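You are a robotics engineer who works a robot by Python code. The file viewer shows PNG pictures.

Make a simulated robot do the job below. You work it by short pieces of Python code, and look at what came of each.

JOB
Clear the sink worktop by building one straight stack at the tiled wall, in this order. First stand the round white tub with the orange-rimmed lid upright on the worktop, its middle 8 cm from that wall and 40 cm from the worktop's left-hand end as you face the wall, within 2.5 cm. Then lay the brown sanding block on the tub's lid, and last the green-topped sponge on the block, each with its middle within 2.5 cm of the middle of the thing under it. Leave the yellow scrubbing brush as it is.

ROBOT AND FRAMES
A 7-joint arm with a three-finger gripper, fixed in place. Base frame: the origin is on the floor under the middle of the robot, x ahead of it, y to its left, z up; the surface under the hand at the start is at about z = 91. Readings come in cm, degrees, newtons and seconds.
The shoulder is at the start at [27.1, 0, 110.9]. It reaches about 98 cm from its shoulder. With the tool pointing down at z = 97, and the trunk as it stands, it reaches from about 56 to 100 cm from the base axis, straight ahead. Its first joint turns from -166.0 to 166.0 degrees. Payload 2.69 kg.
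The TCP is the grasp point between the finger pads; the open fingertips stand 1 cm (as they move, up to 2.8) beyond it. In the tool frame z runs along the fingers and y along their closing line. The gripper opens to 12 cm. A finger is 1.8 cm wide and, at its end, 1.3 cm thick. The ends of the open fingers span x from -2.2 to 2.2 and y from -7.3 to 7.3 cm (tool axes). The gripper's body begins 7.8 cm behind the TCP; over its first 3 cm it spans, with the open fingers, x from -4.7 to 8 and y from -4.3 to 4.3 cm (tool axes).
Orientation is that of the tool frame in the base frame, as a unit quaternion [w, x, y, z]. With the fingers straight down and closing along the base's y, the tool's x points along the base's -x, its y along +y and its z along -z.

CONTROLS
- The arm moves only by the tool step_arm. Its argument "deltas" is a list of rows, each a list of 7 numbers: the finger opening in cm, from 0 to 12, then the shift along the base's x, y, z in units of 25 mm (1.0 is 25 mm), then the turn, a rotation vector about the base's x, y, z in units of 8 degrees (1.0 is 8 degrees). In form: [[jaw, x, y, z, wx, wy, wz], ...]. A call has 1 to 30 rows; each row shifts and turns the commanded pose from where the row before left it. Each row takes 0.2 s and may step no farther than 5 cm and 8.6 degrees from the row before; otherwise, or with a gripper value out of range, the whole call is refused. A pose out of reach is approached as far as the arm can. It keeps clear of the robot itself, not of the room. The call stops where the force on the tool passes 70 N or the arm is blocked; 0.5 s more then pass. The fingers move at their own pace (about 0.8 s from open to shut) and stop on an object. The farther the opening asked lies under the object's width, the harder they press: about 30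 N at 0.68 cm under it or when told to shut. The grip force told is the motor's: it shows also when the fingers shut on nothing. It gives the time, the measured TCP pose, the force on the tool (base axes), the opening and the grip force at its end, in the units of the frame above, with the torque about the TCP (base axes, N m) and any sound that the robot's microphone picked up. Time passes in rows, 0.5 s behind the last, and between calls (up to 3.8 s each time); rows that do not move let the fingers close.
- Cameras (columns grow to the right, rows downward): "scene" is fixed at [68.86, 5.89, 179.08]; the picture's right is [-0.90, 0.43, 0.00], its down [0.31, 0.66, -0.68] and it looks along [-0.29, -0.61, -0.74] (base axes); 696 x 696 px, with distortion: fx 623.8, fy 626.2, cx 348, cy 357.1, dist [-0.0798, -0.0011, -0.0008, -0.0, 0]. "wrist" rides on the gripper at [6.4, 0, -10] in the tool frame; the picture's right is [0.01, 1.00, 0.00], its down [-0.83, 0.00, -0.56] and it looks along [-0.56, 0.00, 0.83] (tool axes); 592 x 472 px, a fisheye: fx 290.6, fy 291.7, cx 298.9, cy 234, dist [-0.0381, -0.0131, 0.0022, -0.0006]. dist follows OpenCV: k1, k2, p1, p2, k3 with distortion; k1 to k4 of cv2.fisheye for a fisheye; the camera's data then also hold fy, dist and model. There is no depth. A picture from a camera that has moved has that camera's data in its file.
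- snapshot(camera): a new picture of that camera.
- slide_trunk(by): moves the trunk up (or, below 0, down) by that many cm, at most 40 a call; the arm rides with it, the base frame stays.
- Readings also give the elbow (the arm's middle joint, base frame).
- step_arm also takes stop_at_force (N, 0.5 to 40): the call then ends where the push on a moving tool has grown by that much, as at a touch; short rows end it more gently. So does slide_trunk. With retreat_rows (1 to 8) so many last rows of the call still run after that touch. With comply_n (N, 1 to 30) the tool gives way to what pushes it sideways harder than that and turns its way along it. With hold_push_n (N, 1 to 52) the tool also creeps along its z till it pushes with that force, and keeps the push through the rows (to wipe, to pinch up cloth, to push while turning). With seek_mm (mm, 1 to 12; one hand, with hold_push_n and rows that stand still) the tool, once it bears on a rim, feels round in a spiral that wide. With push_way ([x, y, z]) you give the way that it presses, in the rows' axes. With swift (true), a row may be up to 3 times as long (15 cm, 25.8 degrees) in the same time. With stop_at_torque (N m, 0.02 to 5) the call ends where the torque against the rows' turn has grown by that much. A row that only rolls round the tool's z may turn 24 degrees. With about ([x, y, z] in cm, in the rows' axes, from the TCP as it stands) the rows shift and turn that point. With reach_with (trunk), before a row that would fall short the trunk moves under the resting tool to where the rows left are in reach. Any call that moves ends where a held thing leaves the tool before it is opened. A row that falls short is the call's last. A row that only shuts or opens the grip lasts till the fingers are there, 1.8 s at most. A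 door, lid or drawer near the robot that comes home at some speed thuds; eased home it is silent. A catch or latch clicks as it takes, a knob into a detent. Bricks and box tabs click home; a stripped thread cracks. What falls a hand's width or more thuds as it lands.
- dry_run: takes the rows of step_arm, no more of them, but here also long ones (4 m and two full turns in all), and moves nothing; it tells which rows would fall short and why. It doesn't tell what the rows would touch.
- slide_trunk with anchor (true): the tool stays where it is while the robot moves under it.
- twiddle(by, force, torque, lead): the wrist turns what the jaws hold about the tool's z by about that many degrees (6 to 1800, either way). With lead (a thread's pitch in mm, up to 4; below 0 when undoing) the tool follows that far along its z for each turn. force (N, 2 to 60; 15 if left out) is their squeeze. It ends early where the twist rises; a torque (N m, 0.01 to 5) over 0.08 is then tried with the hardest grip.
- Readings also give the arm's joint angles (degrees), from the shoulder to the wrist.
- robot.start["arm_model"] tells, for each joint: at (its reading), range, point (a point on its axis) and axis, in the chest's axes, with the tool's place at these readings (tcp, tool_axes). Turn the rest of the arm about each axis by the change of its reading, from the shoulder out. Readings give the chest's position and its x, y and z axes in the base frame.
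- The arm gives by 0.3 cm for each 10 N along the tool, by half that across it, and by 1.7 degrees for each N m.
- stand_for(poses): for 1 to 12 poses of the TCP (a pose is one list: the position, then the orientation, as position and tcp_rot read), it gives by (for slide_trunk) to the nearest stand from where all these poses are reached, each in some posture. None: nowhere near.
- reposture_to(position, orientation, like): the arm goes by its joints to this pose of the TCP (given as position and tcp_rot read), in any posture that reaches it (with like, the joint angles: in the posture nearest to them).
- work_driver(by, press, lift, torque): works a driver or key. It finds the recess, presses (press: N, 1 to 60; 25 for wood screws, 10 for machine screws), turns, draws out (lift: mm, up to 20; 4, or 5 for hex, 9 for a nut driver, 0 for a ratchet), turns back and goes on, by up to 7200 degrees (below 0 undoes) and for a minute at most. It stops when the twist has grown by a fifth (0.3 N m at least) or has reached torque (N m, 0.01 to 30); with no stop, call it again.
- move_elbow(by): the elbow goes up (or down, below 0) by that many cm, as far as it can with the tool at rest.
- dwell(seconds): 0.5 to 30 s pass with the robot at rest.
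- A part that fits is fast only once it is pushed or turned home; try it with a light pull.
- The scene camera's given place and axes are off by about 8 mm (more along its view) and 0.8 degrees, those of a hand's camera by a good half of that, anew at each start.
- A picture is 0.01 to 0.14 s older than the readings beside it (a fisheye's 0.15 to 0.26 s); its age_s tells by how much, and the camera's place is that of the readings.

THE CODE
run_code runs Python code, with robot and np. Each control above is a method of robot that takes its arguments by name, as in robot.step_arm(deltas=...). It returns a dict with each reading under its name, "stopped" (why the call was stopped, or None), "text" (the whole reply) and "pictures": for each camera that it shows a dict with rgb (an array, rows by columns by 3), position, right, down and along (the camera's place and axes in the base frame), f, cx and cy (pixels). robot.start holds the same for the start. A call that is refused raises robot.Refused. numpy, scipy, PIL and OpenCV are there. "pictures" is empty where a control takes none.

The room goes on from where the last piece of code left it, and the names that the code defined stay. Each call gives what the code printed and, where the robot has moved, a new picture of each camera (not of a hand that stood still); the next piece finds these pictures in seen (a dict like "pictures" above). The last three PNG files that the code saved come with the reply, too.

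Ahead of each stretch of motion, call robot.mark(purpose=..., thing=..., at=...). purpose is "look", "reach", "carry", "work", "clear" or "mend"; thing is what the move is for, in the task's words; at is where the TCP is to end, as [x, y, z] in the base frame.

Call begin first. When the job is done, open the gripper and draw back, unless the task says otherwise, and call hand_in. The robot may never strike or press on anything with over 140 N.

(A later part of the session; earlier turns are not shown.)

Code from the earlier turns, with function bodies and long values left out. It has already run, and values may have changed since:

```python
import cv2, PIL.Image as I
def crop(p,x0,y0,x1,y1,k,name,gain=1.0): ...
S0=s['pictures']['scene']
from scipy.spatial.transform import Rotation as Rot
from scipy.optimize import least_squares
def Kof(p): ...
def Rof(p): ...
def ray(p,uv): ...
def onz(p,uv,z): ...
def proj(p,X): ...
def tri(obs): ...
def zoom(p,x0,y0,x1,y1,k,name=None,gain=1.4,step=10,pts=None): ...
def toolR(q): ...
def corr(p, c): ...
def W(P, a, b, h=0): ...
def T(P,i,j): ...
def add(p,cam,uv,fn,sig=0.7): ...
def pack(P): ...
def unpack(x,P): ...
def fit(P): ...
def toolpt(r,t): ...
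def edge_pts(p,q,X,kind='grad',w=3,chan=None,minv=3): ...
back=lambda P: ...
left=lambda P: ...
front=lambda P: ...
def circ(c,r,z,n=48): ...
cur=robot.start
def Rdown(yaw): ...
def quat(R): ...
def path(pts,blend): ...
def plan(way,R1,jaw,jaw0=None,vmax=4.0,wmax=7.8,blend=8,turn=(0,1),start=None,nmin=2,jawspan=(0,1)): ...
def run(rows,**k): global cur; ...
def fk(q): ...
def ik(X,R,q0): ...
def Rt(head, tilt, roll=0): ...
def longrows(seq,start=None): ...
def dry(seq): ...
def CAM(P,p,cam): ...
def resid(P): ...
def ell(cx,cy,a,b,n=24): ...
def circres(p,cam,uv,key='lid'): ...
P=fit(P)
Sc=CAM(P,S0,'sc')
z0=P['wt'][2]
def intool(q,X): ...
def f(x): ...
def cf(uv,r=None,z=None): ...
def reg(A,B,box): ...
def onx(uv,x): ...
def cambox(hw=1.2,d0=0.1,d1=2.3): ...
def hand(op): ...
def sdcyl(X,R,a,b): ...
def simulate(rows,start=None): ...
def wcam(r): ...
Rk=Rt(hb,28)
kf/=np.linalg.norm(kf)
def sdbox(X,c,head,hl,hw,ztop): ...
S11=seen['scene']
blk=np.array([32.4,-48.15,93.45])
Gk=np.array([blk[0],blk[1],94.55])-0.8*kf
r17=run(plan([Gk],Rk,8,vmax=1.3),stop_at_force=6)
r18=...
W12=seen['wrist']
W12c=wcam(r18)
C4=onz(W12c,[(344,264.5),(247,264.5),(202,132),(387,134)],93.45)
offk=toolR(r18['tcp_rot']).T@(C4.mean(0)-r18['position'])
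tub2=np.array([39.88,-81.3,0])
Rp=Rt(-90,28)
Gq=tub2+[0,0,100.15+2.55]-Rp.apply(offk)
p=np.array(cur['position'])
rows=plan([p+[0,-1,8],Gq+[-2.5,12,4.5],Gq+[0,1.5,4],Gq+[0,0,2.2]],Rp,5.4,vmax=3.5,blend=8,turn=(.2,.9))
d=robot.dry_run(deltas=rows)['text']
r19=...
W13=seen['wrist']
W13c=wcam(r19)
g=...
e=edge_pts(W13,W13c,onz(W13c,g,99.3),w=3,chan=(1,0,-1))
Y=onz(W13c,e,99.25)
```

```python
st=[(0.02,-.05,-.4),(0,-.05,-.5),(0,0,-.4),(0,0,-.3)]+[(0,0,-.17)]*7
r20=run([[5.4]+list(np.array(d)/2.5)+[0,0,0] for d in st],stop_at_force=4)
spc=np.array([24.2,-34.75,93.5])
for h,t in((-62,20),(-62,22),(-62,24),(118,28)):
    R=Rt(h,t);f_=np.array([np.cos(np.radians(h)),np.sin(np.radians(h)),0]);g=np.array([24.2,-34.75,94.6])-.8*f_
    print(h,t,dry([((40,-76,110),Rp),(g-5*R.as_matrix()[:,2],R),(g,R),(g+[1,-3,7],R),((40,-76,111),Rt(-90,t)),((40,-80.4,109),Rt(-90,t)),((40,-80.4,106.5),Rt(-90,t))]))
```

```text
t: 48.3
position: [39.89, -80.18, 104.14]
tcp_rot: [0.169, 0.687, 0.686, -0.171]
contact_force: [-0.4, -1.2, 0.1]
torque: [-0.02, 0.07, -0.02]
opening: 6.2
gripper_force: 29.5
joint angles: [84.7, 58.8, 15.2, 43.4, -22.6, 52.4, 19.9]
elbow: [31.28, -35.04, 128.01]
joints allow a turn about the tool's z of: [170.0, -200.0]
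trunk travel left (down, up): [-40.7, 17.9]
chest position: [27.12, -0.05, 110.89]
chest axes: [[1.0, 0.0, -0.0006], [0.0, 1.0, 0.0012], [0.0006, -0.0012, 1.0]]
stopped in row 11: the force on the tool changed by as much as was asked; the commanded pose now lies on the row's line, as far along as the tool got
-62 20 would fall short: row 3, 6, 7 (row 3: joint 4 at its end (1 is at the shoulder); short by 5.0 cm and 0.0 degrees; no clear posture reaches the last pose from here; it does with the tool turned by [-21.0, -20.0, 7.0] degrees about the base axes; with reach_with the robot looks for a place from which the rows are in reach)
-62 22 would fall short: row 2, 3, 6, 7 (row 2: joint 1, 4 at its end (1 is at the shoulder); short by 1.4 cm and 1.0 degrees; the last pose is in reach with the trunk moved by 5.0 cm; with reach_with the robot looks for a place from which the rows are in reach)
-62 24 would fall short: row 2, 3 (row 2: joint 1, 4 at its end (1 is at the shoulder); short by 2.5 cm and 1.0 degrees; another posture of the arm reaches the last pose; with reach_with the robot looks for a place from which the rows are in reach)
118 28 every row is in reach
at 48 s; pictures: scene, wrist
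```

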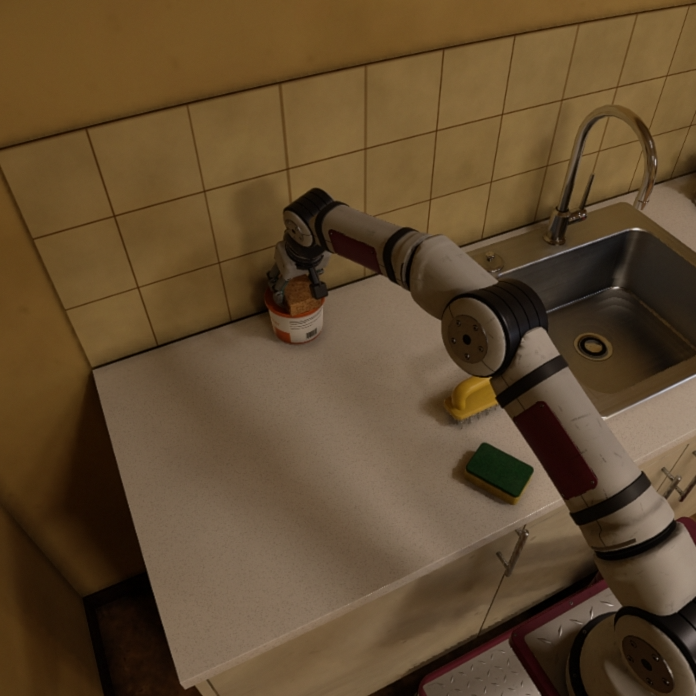

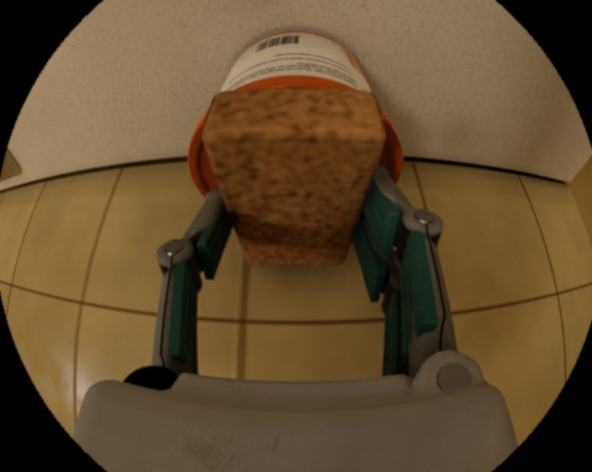

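```python
p=np.array(cur['position']);pz=Rp.as_matrix()[:,2];bk=p-5*pz
robot.mark(purpose='clear',thing='brown sanding block',at=bk.round(1).tolist())
r21=run([[7.5,0,0,0,0,0,0],[9,0,0,0,0,0,0]]+plan([bk],Rp,9,vmax=2.2))
hs=118.2;Rs=Rt(hs,28);sz=Rs.as_matrix()[:,2];sf=np.array([np.cos(np.radians(hs)),np.sin(np.radians(hs)),0])
Gs=np.array([24.2,-34.75,94.7])-.8*sf;Hs=Gs-5.5*sz
rows=plan([Hs+[4,-9,7],Hs],Rs,9.3,vmax=3.5,blend=10,turn=(0.0,.95))
for X,R in simulate(rows):
    A=R.apply(np.concatenate(list(hand(9.3)[0].values())))+X
    print(X,'brush %.1f block %.1f'%(sdbox(A,(17.5,-48.5),0,8.5,3.3,100).min(),sdbox(A,tub2,90,5.6,3.2,102.8).min()))
d=robot.dry_run(deltas=rows)['text'];print(d)
if d.startswith('every'):
    robot.mark(purpose='reach',thing='green-topped sponge',at=Gs.round(1).tolist())
    r22=run(rows);print(Hs)
```

```text
t: 50.3
position: [40.06, -77.81, 108.4]
tcp_rot: [0.171, 0.687, 0.685, -0.17]
contact_force: [0.4, 0.7, 0.0]
torque: [-0.01, -0.02, 0.02]
opening: 8.99
gripper_force: 0.0
joint angles: [85.2, 51.9, 15.1, 50.2, -21.6, 52.5, 20.8]
elbow: [30.83, -32.88, 132.43]
joints allow a turn about the tool's z of: [170.0, -200.0]
trunk travel left (down, up): [-40.7, 17.9]
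chest position: [27.12, -0.04, 110.89]
chest axes: [[1.0, -0.0001, -0.0006], [0.0001, 1.0, 0.0012], [0.0006, -0.0012, 1.0]]
[ 39.89 -77.29 108.37] brush 23.1 block 3.1
[ 39.42 -75.86 108.28] brush 22.7 block 2.9
[ 38.77 -73.91 108.17] brush 22.4 block 3.0
[ 38.1  -71.89 108.05] brush 20.8 block 3.6
[ 37.44 -69.87 107.93] brush 18.4 block 4.3
[ 36.77 -67.85 107.81] brush 16.1 block 5.0
[ 36.1  -65.83 107.69] brush 13.9 block 6.1
[ 35.44 -63.81 107.57] brush 11.9 block 7.6
[ 34.77 -61.79 107.45] brush 10.2 block 9.5
[ 34.1  -59.77 107.33] brush 8.8 block 11.7
[ 33.44 -57.75 107.21] brush 7.7 block 13.8
[ 32.77 -55.73 107.08] brush 7.3 block 15.7
[ 32.09 -53.71 106.91] brush 7.1 block 17.7
[ 31.41 -51.71 106.64] brush 6.9 block 19.6
[ 30.72 -49.73 106.26] brush 5.5 block 21.3
[ 30.01 -47.79 105.76] brush 4.1 block 23.2
[ 29.3  -45.89 105.1 ] brush 2.8 block 23.4
[ 28.58 -44.08 104.25] brush 1.5 block 23.6
[ 27.87 -42.39 103.17] brush 0.4 block 23.8
[ 27.16 -40.8  101.94] brush 0.5 block 24.3
[ 26.48 -39.26 100.75] brush 1.7 block 25.3
[ 25.98 -38.14  99.88] brush 2.4 block 26.4
[ 25.8  -37.73  99.56] brush 2.5 block 26.8
every row is in reach
t: 55.9
position: [26.0, -37.78, 99.76]
tcp_rot: [-0.124, 0.834, -0.495, -0.211]
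contact_force: [0.4, 0.0, 0.4]
torque: [0.0, 0.01, -0.02]
opening: 9.3
gripper_force: 0.0
joint angles: [64.1, 29.9, -26.7, 110.6, -0.5, 67.3, 151.1]
elbow: [35.2, -20.95, 143.02]
joints allow a turn about the tool's z of: [90.0, -360.0]
trunk travel left (down, up): [-40.7, 17.9]
chest position: [27.13, -0.14, 110.79]
chest axes: [[1.0, 0.0, -0.0006], [0.0, 1.0, 0.0007], [0.0006, -0.0007, 1.0]]
[ 25.8  -37.73  99.56]
at 56 s; pictures: scene, wrist
```

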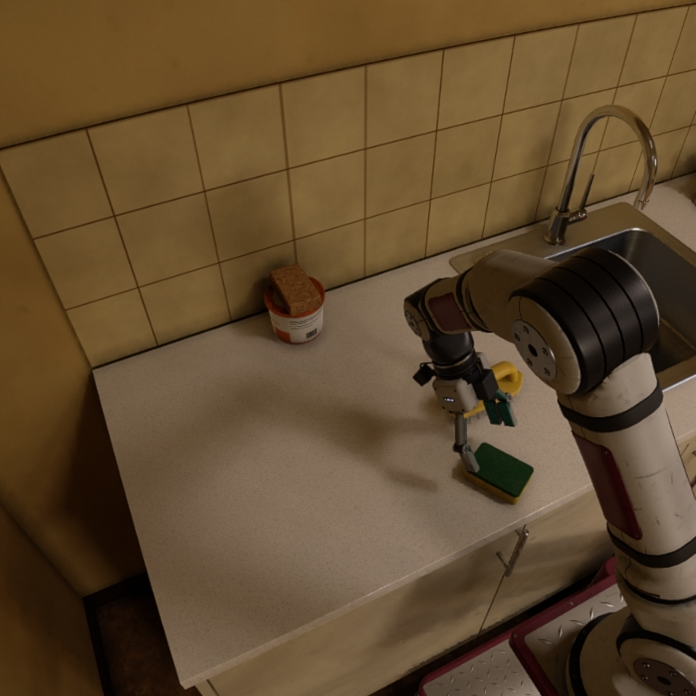

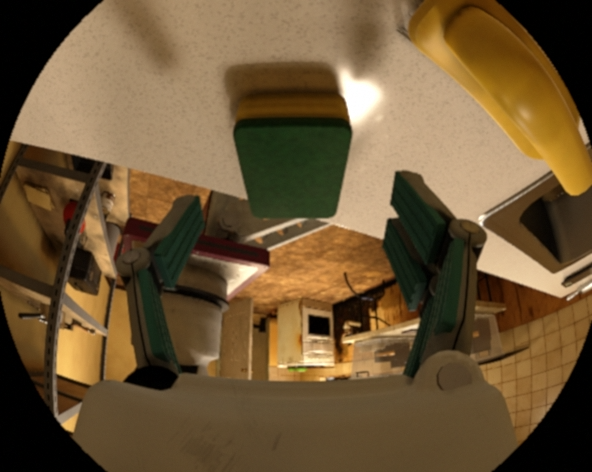

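```python
W14=seen['wrist'];S14=seen['scene'];W14c=wcam(r22);print(W14c['position'],CAM(P,W14,'wc')['position'])
print('brush px shift',reg(S0,S14,(499,357,528,392)))
cs={'a':((483,440),(354,118)),'b':((535,467.5),(335,218.5)),'c':((516,499),(252,219)),'d':((463.5,469),(232,119))}
for k,(a,b) in cs.items(): print(k,tri([(Sc,a),(W14c,b)]),onz(W14c,b,93.5))
SP=onz(Sc,[v[0] for v in cs.values()],93.5);SP2=SP.copy();SP2[:,2]=z0
zoom(W14,170,60,430,250,5,'a.png',1.7,pts=proj(W14c,np.r_[SP,SP2]))
I.fromarray(np.hstack([zoom(S14,425,345,540,440,6,None,1.8),zoom(S0,425,345,540,440,6,None,1.8)])).save('b.png')
zoom(S14,245,245,345,355,8,'c.png',1.8)
A=Rs.apply(np.concatenate(list(hand(9.3)[0].values())))+Gs
print('clearance at grasp',sdbox(A,(17.5,-48.5),0,8.5,3.3,100).min())
```

```text
[ 31.1  -47.32 105.45] [ 31.07 -47.36 105.37]
brush px shift [-1.5   0.74]
a (array([ 23.73, -40.37,  93.78]), [0.26, 0.26]) [[ 23.87 -40.27  93.5 ]]
b (array([ 19.31, -31.98,  94.11]), [0.13, 0.13]) [[ 18.86 -31.22  93.5 ]]
c (array([ 25.09, -28.82,  93.99]), [0.1, 0.1]) [[ 24.72 -27.95  93.5 ]]
d (array([ 29.43, -37.23,  93.63]), [0.09, 0.09]) [[ 29.5  -37.16  93.5 ]]
clearance at grasp 2.698787958505395
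at 56 s; pictures: a.png, b.png, c.png
```

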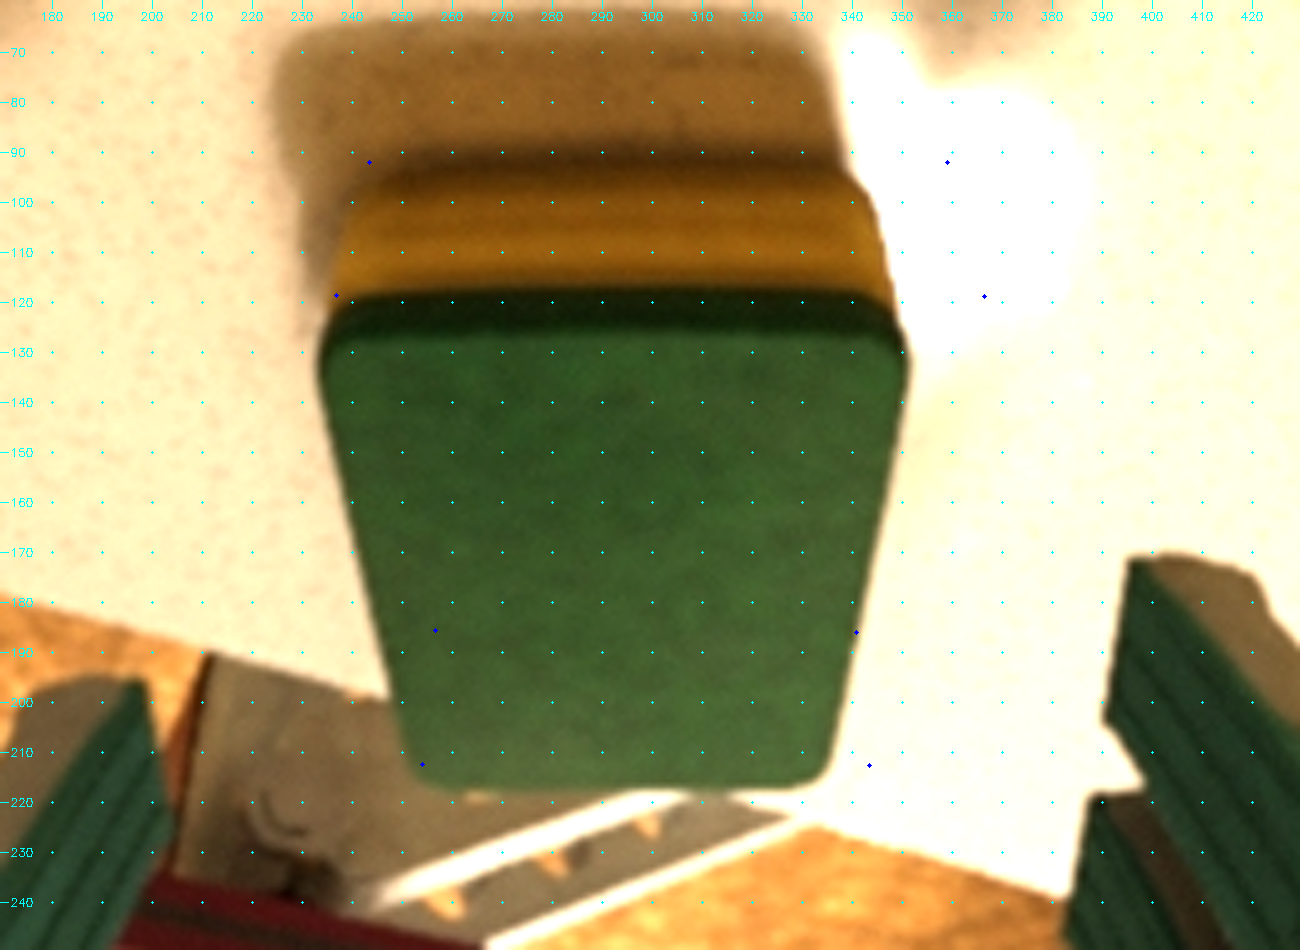

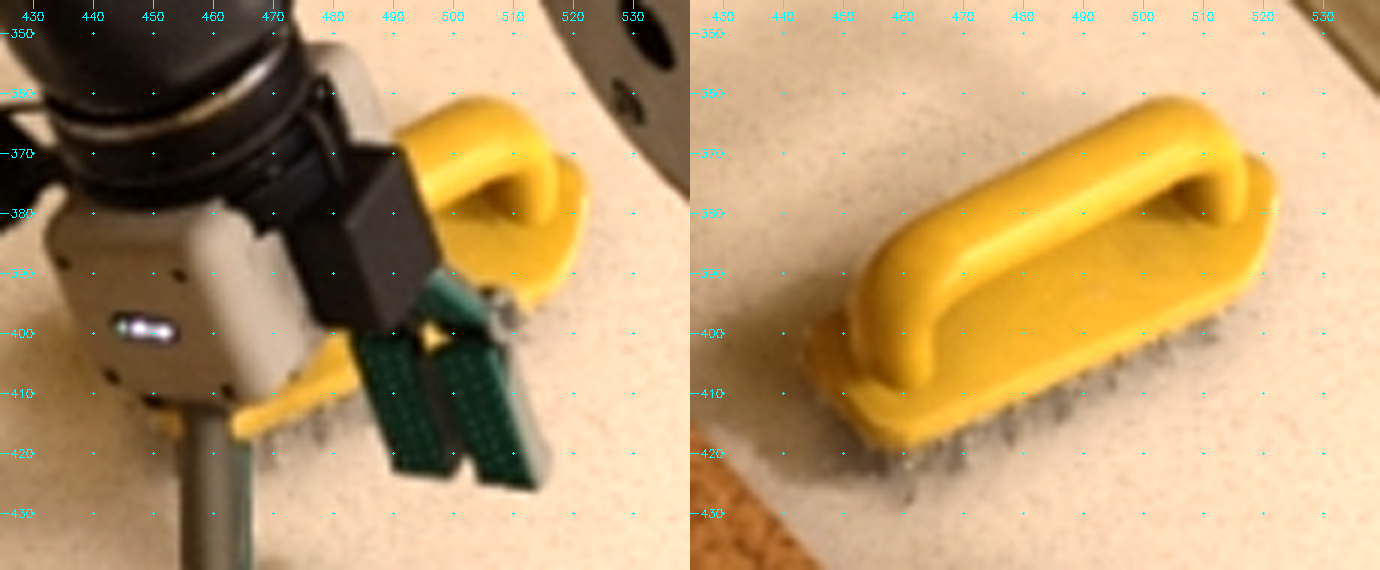

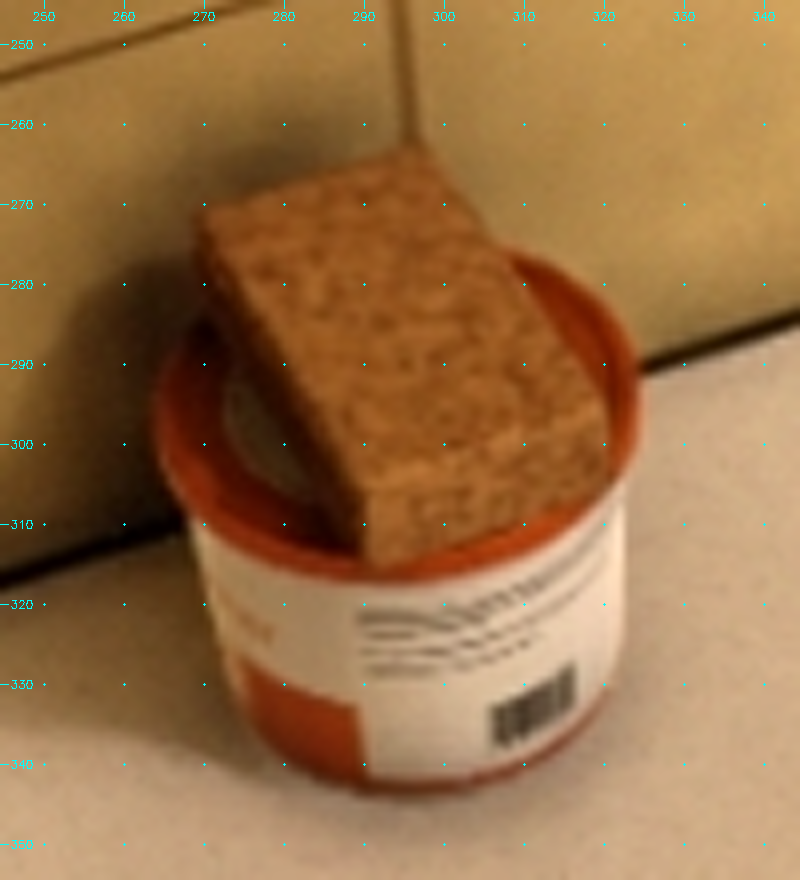

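```python
spc=np.array([24.45,-34.55,94.0]);Gs=np.array([spc[0],spc[1],94.9])-.7*sf
r23=run(plan([Gs],Rs,8.5,jaw0=9.3,vmax=1.3),stop_at_force=6);print(Gs)
if r23['stopped'] is None:
    r24=run([[7,0,0,0,0,0,0],[6.0,0,0,0,0,0,0],[6.0,0,0,0,0,0,0]])
print('block top',onz(Sc,[(269,270.5),(296.5,262),(320,295),(290,304.5)],102.7).mean(0))
```

```text
t: 58.7
position: [24.62, -35.16, 94.83]
tcp_rot: [-0.126, 0.833, -0.498, -0.206]
contact_force: [0.1, 0.2, -0.8]
torque: [0.01, -0.02, 0.0]
opening: 8.68
gripper_force: 0.1
joint angles: [65.1, 32.7, -26.9, 117.4, 1.1, 57.7, 149.6]
elbow: [35.18, -22.65, 142.13]
joints allow a turn about the tool's z of: [90.0, -360.0]
trunk travel left (down, up): [-40.7, 17.9]
chest position: [27.13, -0.14, 110.79]
chest axes: [[1.0, 0.0, -0.0006], [0.0, 1.0, 0.0007], [0.0006, -0.0007, 1.0]]
[ 24.78 -35.17  94.9 ]
t: 59.9
position: [24.57, -35.18, 94.84]
tcp_rot: [-0.126, 0.833, -0.498, -0.207]
contact_force: [-0.7, -1.5, 1.3]
mean force: [0.08, -0.28, 0.22]
torque: [-0.02, 0.02, 0.04]
opening: 5.79
gripper_force: 3.4
joint angles: [65.1, 32.7, -27.0, 117.4, 1.0, 57.8, 149.6]
elbow: [35.18, -22.65, 142.13]
joints allow a turn about the tool's z of: [90.0, -360.0]
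trunk travel left (down, up): [-40.7, 17.9]
chest position: [27.13, -0.14, 110.79]
chest axes: [[1.0, 0.0, -0.0006], [0.0, 1.0, 0.0007], [0.0006, -0.0007, 1.0]]
block top [ 39.64 -81.55 102.7 ]
at 60 s; pictures: scene, wrist
```

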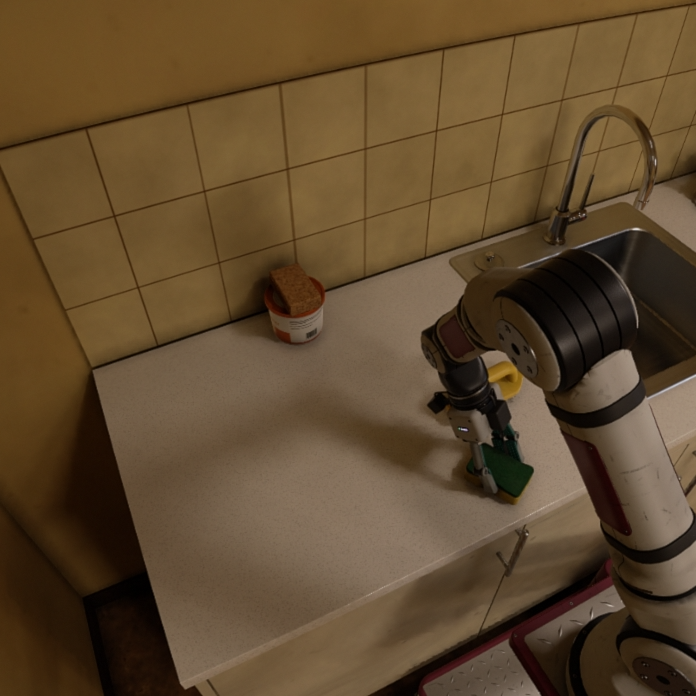

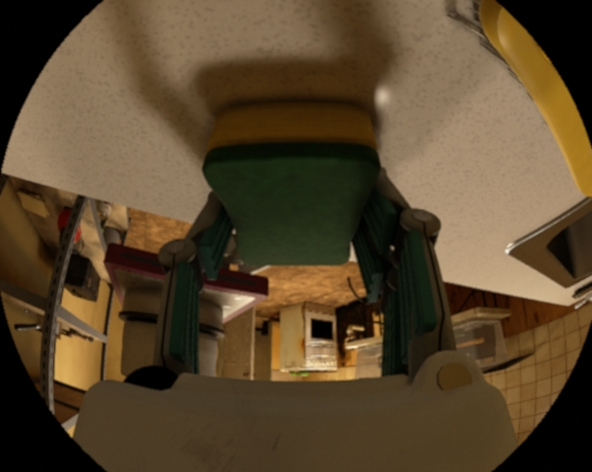

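```python
W15=seen['wrist'];W15c=wcam(r24)
C4=onz(W15c,[(349,265),(241,265),(199,157),(386,157)],94.0);print(C4,C4.mean(0))
offs=toolR(r24['tcp_rot']).T@(C4.mean(0)-r24['position']);print(offs)
top=np.array([39.9,-81.35,102.7])
Gt=top+[0,0,3.1]-Rp.apply(offs)
p=np.array(cur['position'])
rows=plan([p+[2.5,-3,12],Gt+[-2.5,12,4.2],Gt+[0,1.5,3.6],Gt+[0,0,2.0]],Rp,5.5,vmax=3.5,blend=8,turn=(.07,.93))
spp=np.array([(a,b,c_) for a in(-4.8,0,4.8) for b in(-3.3,3.3) for c_ in(0,-3.1)])
spp=Rs.inv().apply(Rot.from_euler('z',hs,degrees=True).apply(spp))+offs
cl=[]
for X,R in simulate(rows):
    A=R.apply(np.concatenate(list(hand(5.5)[0].values())+[spp]))+X
    cl.append((sdbox(A,(17.5,-48.5),0,8.5,3.3,100).min(),sdbox(A,tub2,90,5.6,3.2,102.8).min()))
cl=np.array(cl).min(0)
d=robot.dry_run(deltas=rows)['text'];print(len(rows),d,cl,Gt)
if d.startswith('every') and cl.min()>1.5 and len(rows)<30:
    robot.mark(purpose='carry',thing='green-topped sponge',at=Gt.round(1).tolist())
    r25=run([[5.5,0,0,0,0,0,0]]+rows)
```

```text
[[ 19.1  -31.84  94.  ]
 [ 24.9  -28.62  94.  ]
 [ 29.29 -37.12  94.  ]
 [ 23.74 -40.1   94.  ]] [ 24.26 -34.42  94.  ]
[-0.33 -0.08  1.13]
25 every row is in reach [2.49 1.9 ] [ 39.98 -80.53 106.64]
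t: 66.0
position: [40.03, -80.48, 108.46]
tcp_rot: [0.167, 0.688, 0.686, -0.169]
contact_force: [-0.5, 0.4, 0.0]
torque: [-0.01, 0.0, -0.01]
opening: 5.51
gripper_force: 3.6
joint angles: [82.9, 59.6, 12.5, 33.9, -18.6, 60.4, 16.5]
elbow: [32.34, -35.4, 127.61]
joints allow a turn about the tool's z of: [160.0, -190.0]
trunk travel left (down, up): [-40.7, 17.9]
chest position: [27.15, -0.3, 110.77]
chest axes: [[1.0, 0.0, -0.0006], [0.0, 1.0, 0.0013], [0.0006, -0.0013, 1.0]]
at 66 s; pictures: scene, wrist
```

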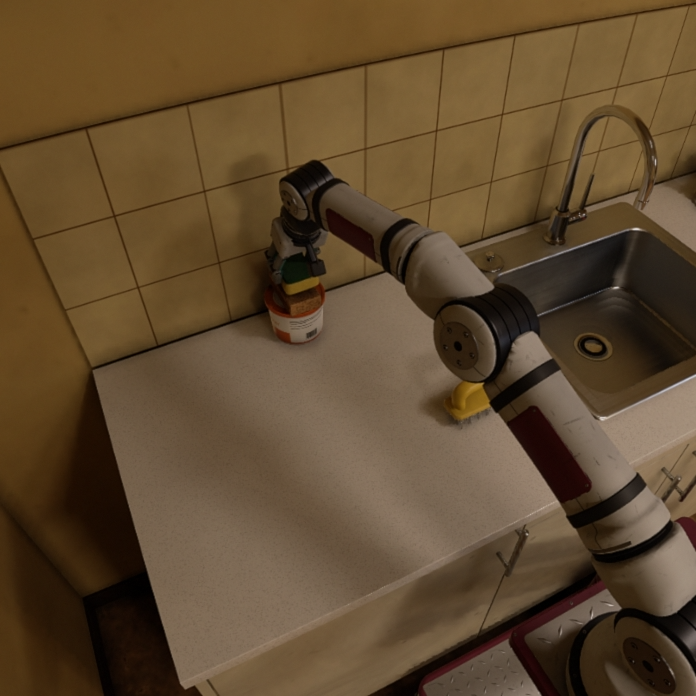

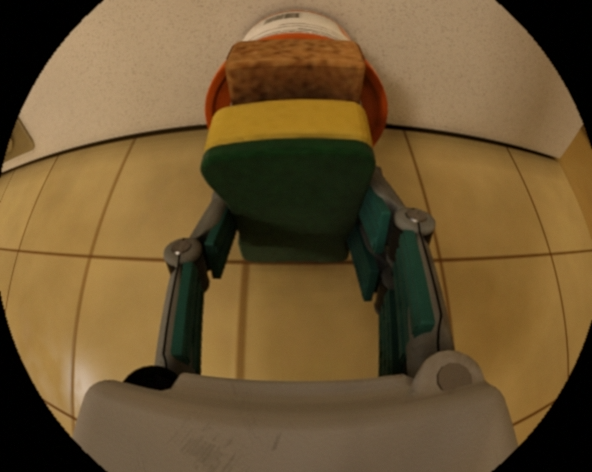

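```python
W16=seen['wrist'];W16c=wcam(r25)
zs=toolpt(r25,offs)[2]-.1
Cs=onz(W16c,[(347,263.5),(241,262.5),(196,152),(380,152)],zs).mean(0)
nb=onz(W16c,[(225,63),(366,63)],102.7).mean(0);Cb=nb+[0,-5.55,0]
print(Cs,Cb)
dx=np.clip((Cb-Cs)[:2],-.6,.6)
st=[(dx[0]/2,dx[1]/2,-.35),(dx[0]/2,dx[1]/2,-.45),(0,0,-.35),(0,0,-.25),(0,0,-.2),(0,0,-.15),(0,0,-.15)]
r26=run([[5.5]+list(np.array(d)/2.5)+[0,0,0] for d in st],stop_at_force=3)
zoom(robot.snapshot(camera='scene')['pictures']['scene'],245,235,345,355,8,'a.png',1.8)
```

```text
[ 39.84 -81.15 107.51] [ 40.02 -81.08 102.7 ]
t: 68.0
position: [40.21, -80.36, 107.12]
tcp_rot: [0.168, 0.688, 0.685, -0.17]
contact_force: [-0.6, 0.3, 2.2]
torque: [-0.02, 0.02, 0.04]
opening: 5.51
gripper_force: 3.9
joint angles: [82.9, 59.1, 12.1, 37.2, -18.6, 57.6, 17.4]
elbow: [32.29, -35.01, 127.75]
joints allow a turn about the tool's z of: [170.0, -200.0]
trunk travel left (down, up): [-40.7, 17.9]
chest position: [27.15, -0.29, 110.77]
chest axes: [[1.0, 0.0, -0.0006], [0.0, 1.0, 0.0012], [0.0006, -0.0012, 1.0]]
stopped in row 7: the force on the tool changed by as much as was asked; the commanded pose now lies on the row's line, as far along as the tool got
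at 68 s; pictures: scene, wrist, a.png
```

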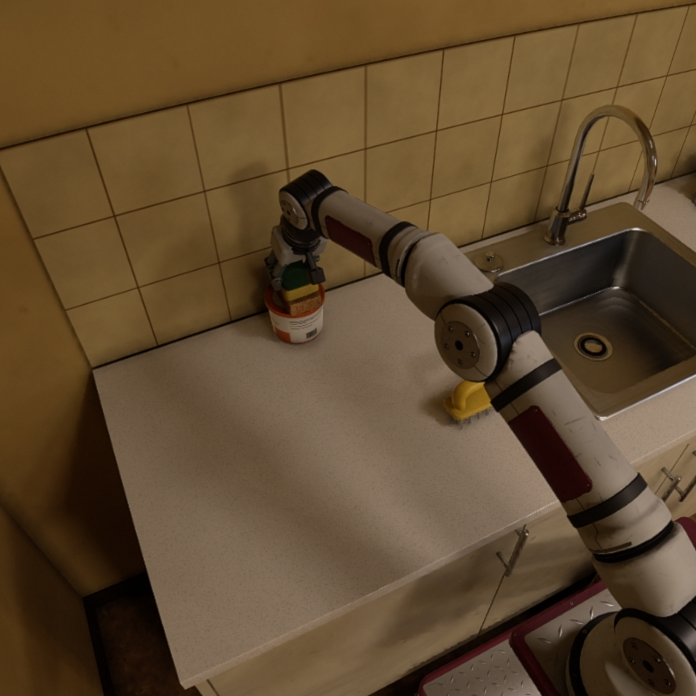

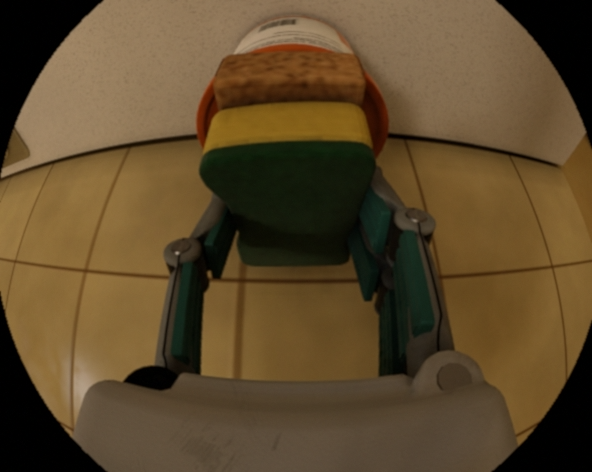

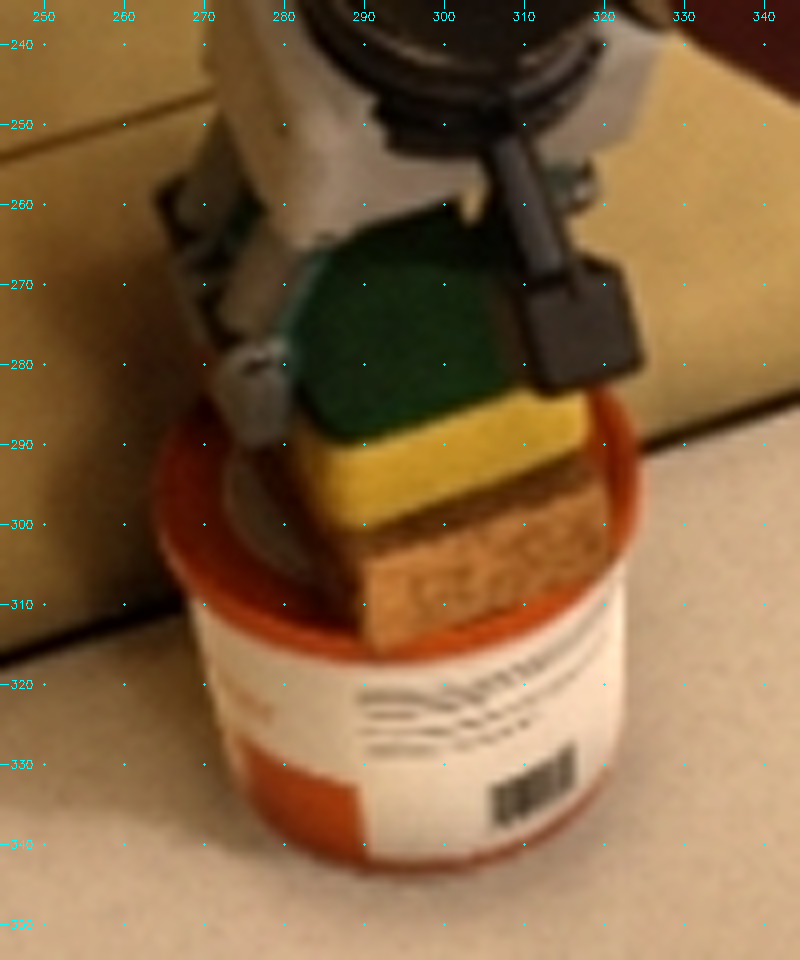

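```python
p=np.array(cur['position']);bk=p+[-7,19,8]
rows=plan([p-7*pz,bk],Rp,10,vmax=3.2,blend=3)
d=robot.dry_run(deltas=rows)['text'];print(d)
cl=min(sdbox(R.apply(np.concatenate(list(hand(10)[0].values())))+X,(40.1,-81.1),90,4.9,3.3,106.1).min() for X,R in simulate(rows));print(cl)
if d.startswith('every') and cl>1:
    robot.mark(purpose='clear',thing='green-topped sponge',at=bk.round(1).tolist())
    r27=run([[7,0,0,0,0,0,0],[9,0,0,0,0,0,0],[10,0,0,0,0,0,0]]+rows)
```

```text
every row is in reach
1.5923835408192533
t: 71.8
position: [33.17, -61.31, 115.1]
tcp_rot: [0.173, 0.685, 0.687, -0.171]
contact_force: [0.1, -0.2, 0.1]
torque: [-0.02, 0.02, -0.03]
opening: 10.0
gripper_force: 0.1
joint angles: [94.3, 20.6, 14.5, 93.5, -13.6, 39.2, 16.3]
elbow: [26.73, -17.48, 146.35]
joints allow a turn about the tool's z of: [210.0, -220.0]
trunk travel left (down, up): [-40.7, 17.9]
chest position: [27.15, -0.07, 110.81]
chest axes: [[1.0, 0.0, -0.0006], [0.0, 1.0, 0.0007], [0.0006, -0.0007, 1.0]]
at 72 s; pictures: scene, wrist
```

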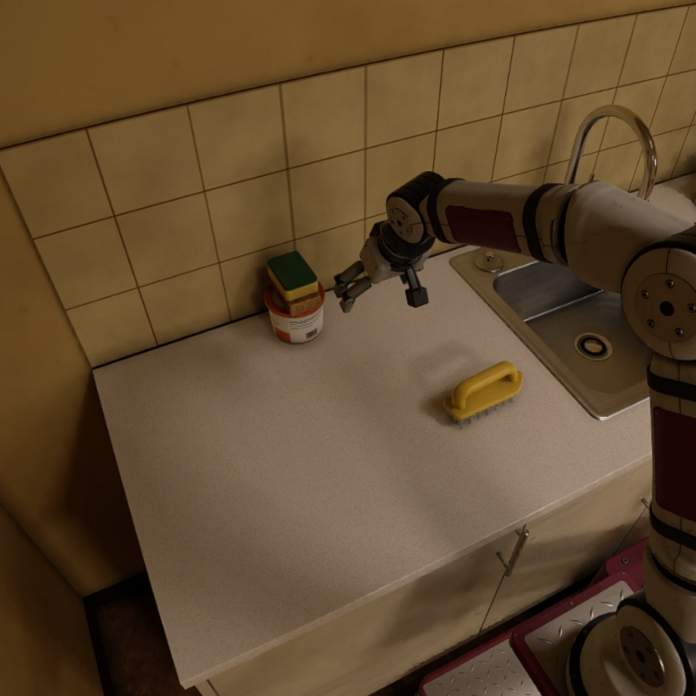

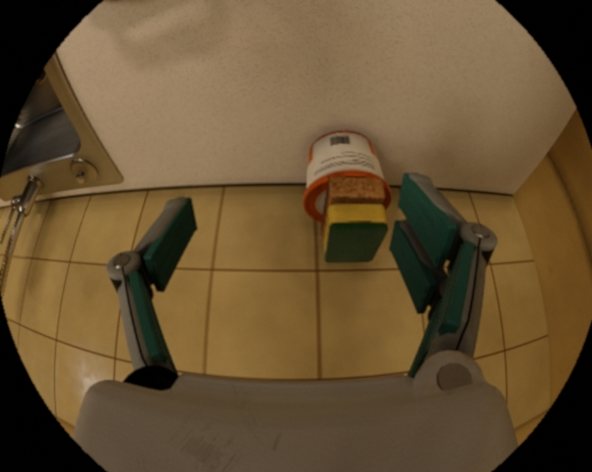

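```python
SF=seen['scene'];WF=seen['wrist'];WFc=wcam(r27)
print('brush px shift',reg(S0,SF,(448,355,528,425)),'tub px shift',reg(S11,SF,(272,318,324,346)))
a=SF['rgb'][240:300,255:330].astype(float);m=(a[...,1]>a[...,0]*1.1)&(a.sum(2)<120);v,u=np.nonzero(m)
sp=onz(Sc,(u.mean()+255,v.mean()+240),105.5)[0];print('sponge',sp,'block (39.64,-81.55) tub (39.78,-81.43)')
print('left end x',P['wt'][0],'wall y',T(P,2,0)[1],'wrist: corner',onz(WFc,(513,194),z0),'back edge',onz(WFc,(260,184),z0))
zoom(SF,240,235,350,355,8,'a.png',1.8)
zoom(WF,280,110,420,280,6,'b.png',1.7,pts=proj(WFc,np.r_[circ(tub2,5.84,99.3,24),circ(tub2,4.72,z0,24)]))
```

```text
brush px shift [-0.13  0.09] tub px shift [-0.04  0.1 ]
sponge [ 39.74 -81.71 105.5 ] block (39.64,-81.55) tub (39.78,-81.43)
left end x 79.87504357693736 wall y -89.20994129502606 wrist: corner [[ 79.4  -88.58  90.89]] back edge [[ 27.06 -89.01  90.89]]
at 72 s; pictures: a.png, b.png
```

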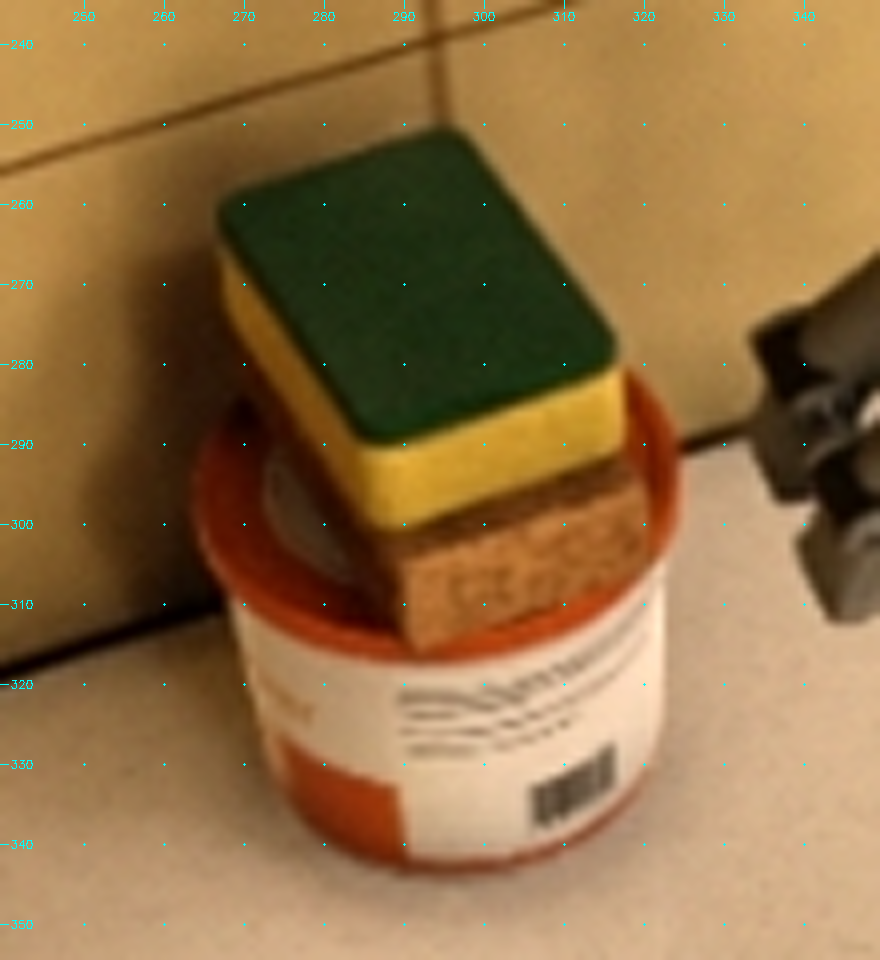

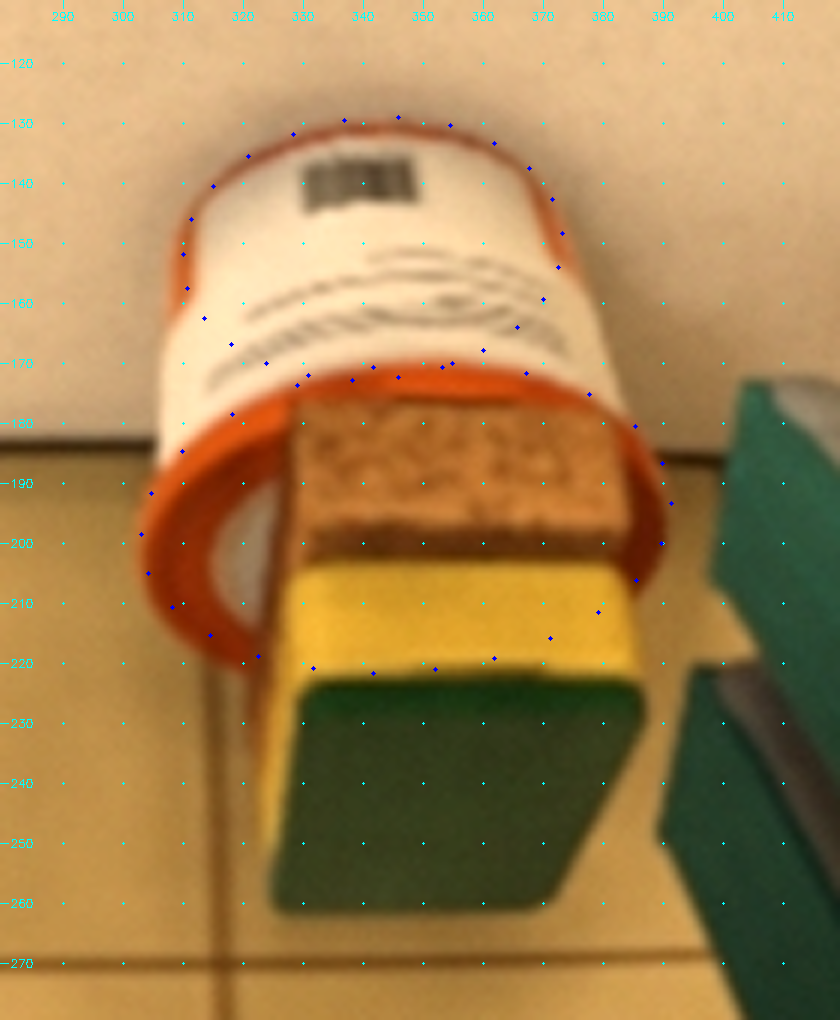

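Request:
hand_in()

```text
Handed in.
```

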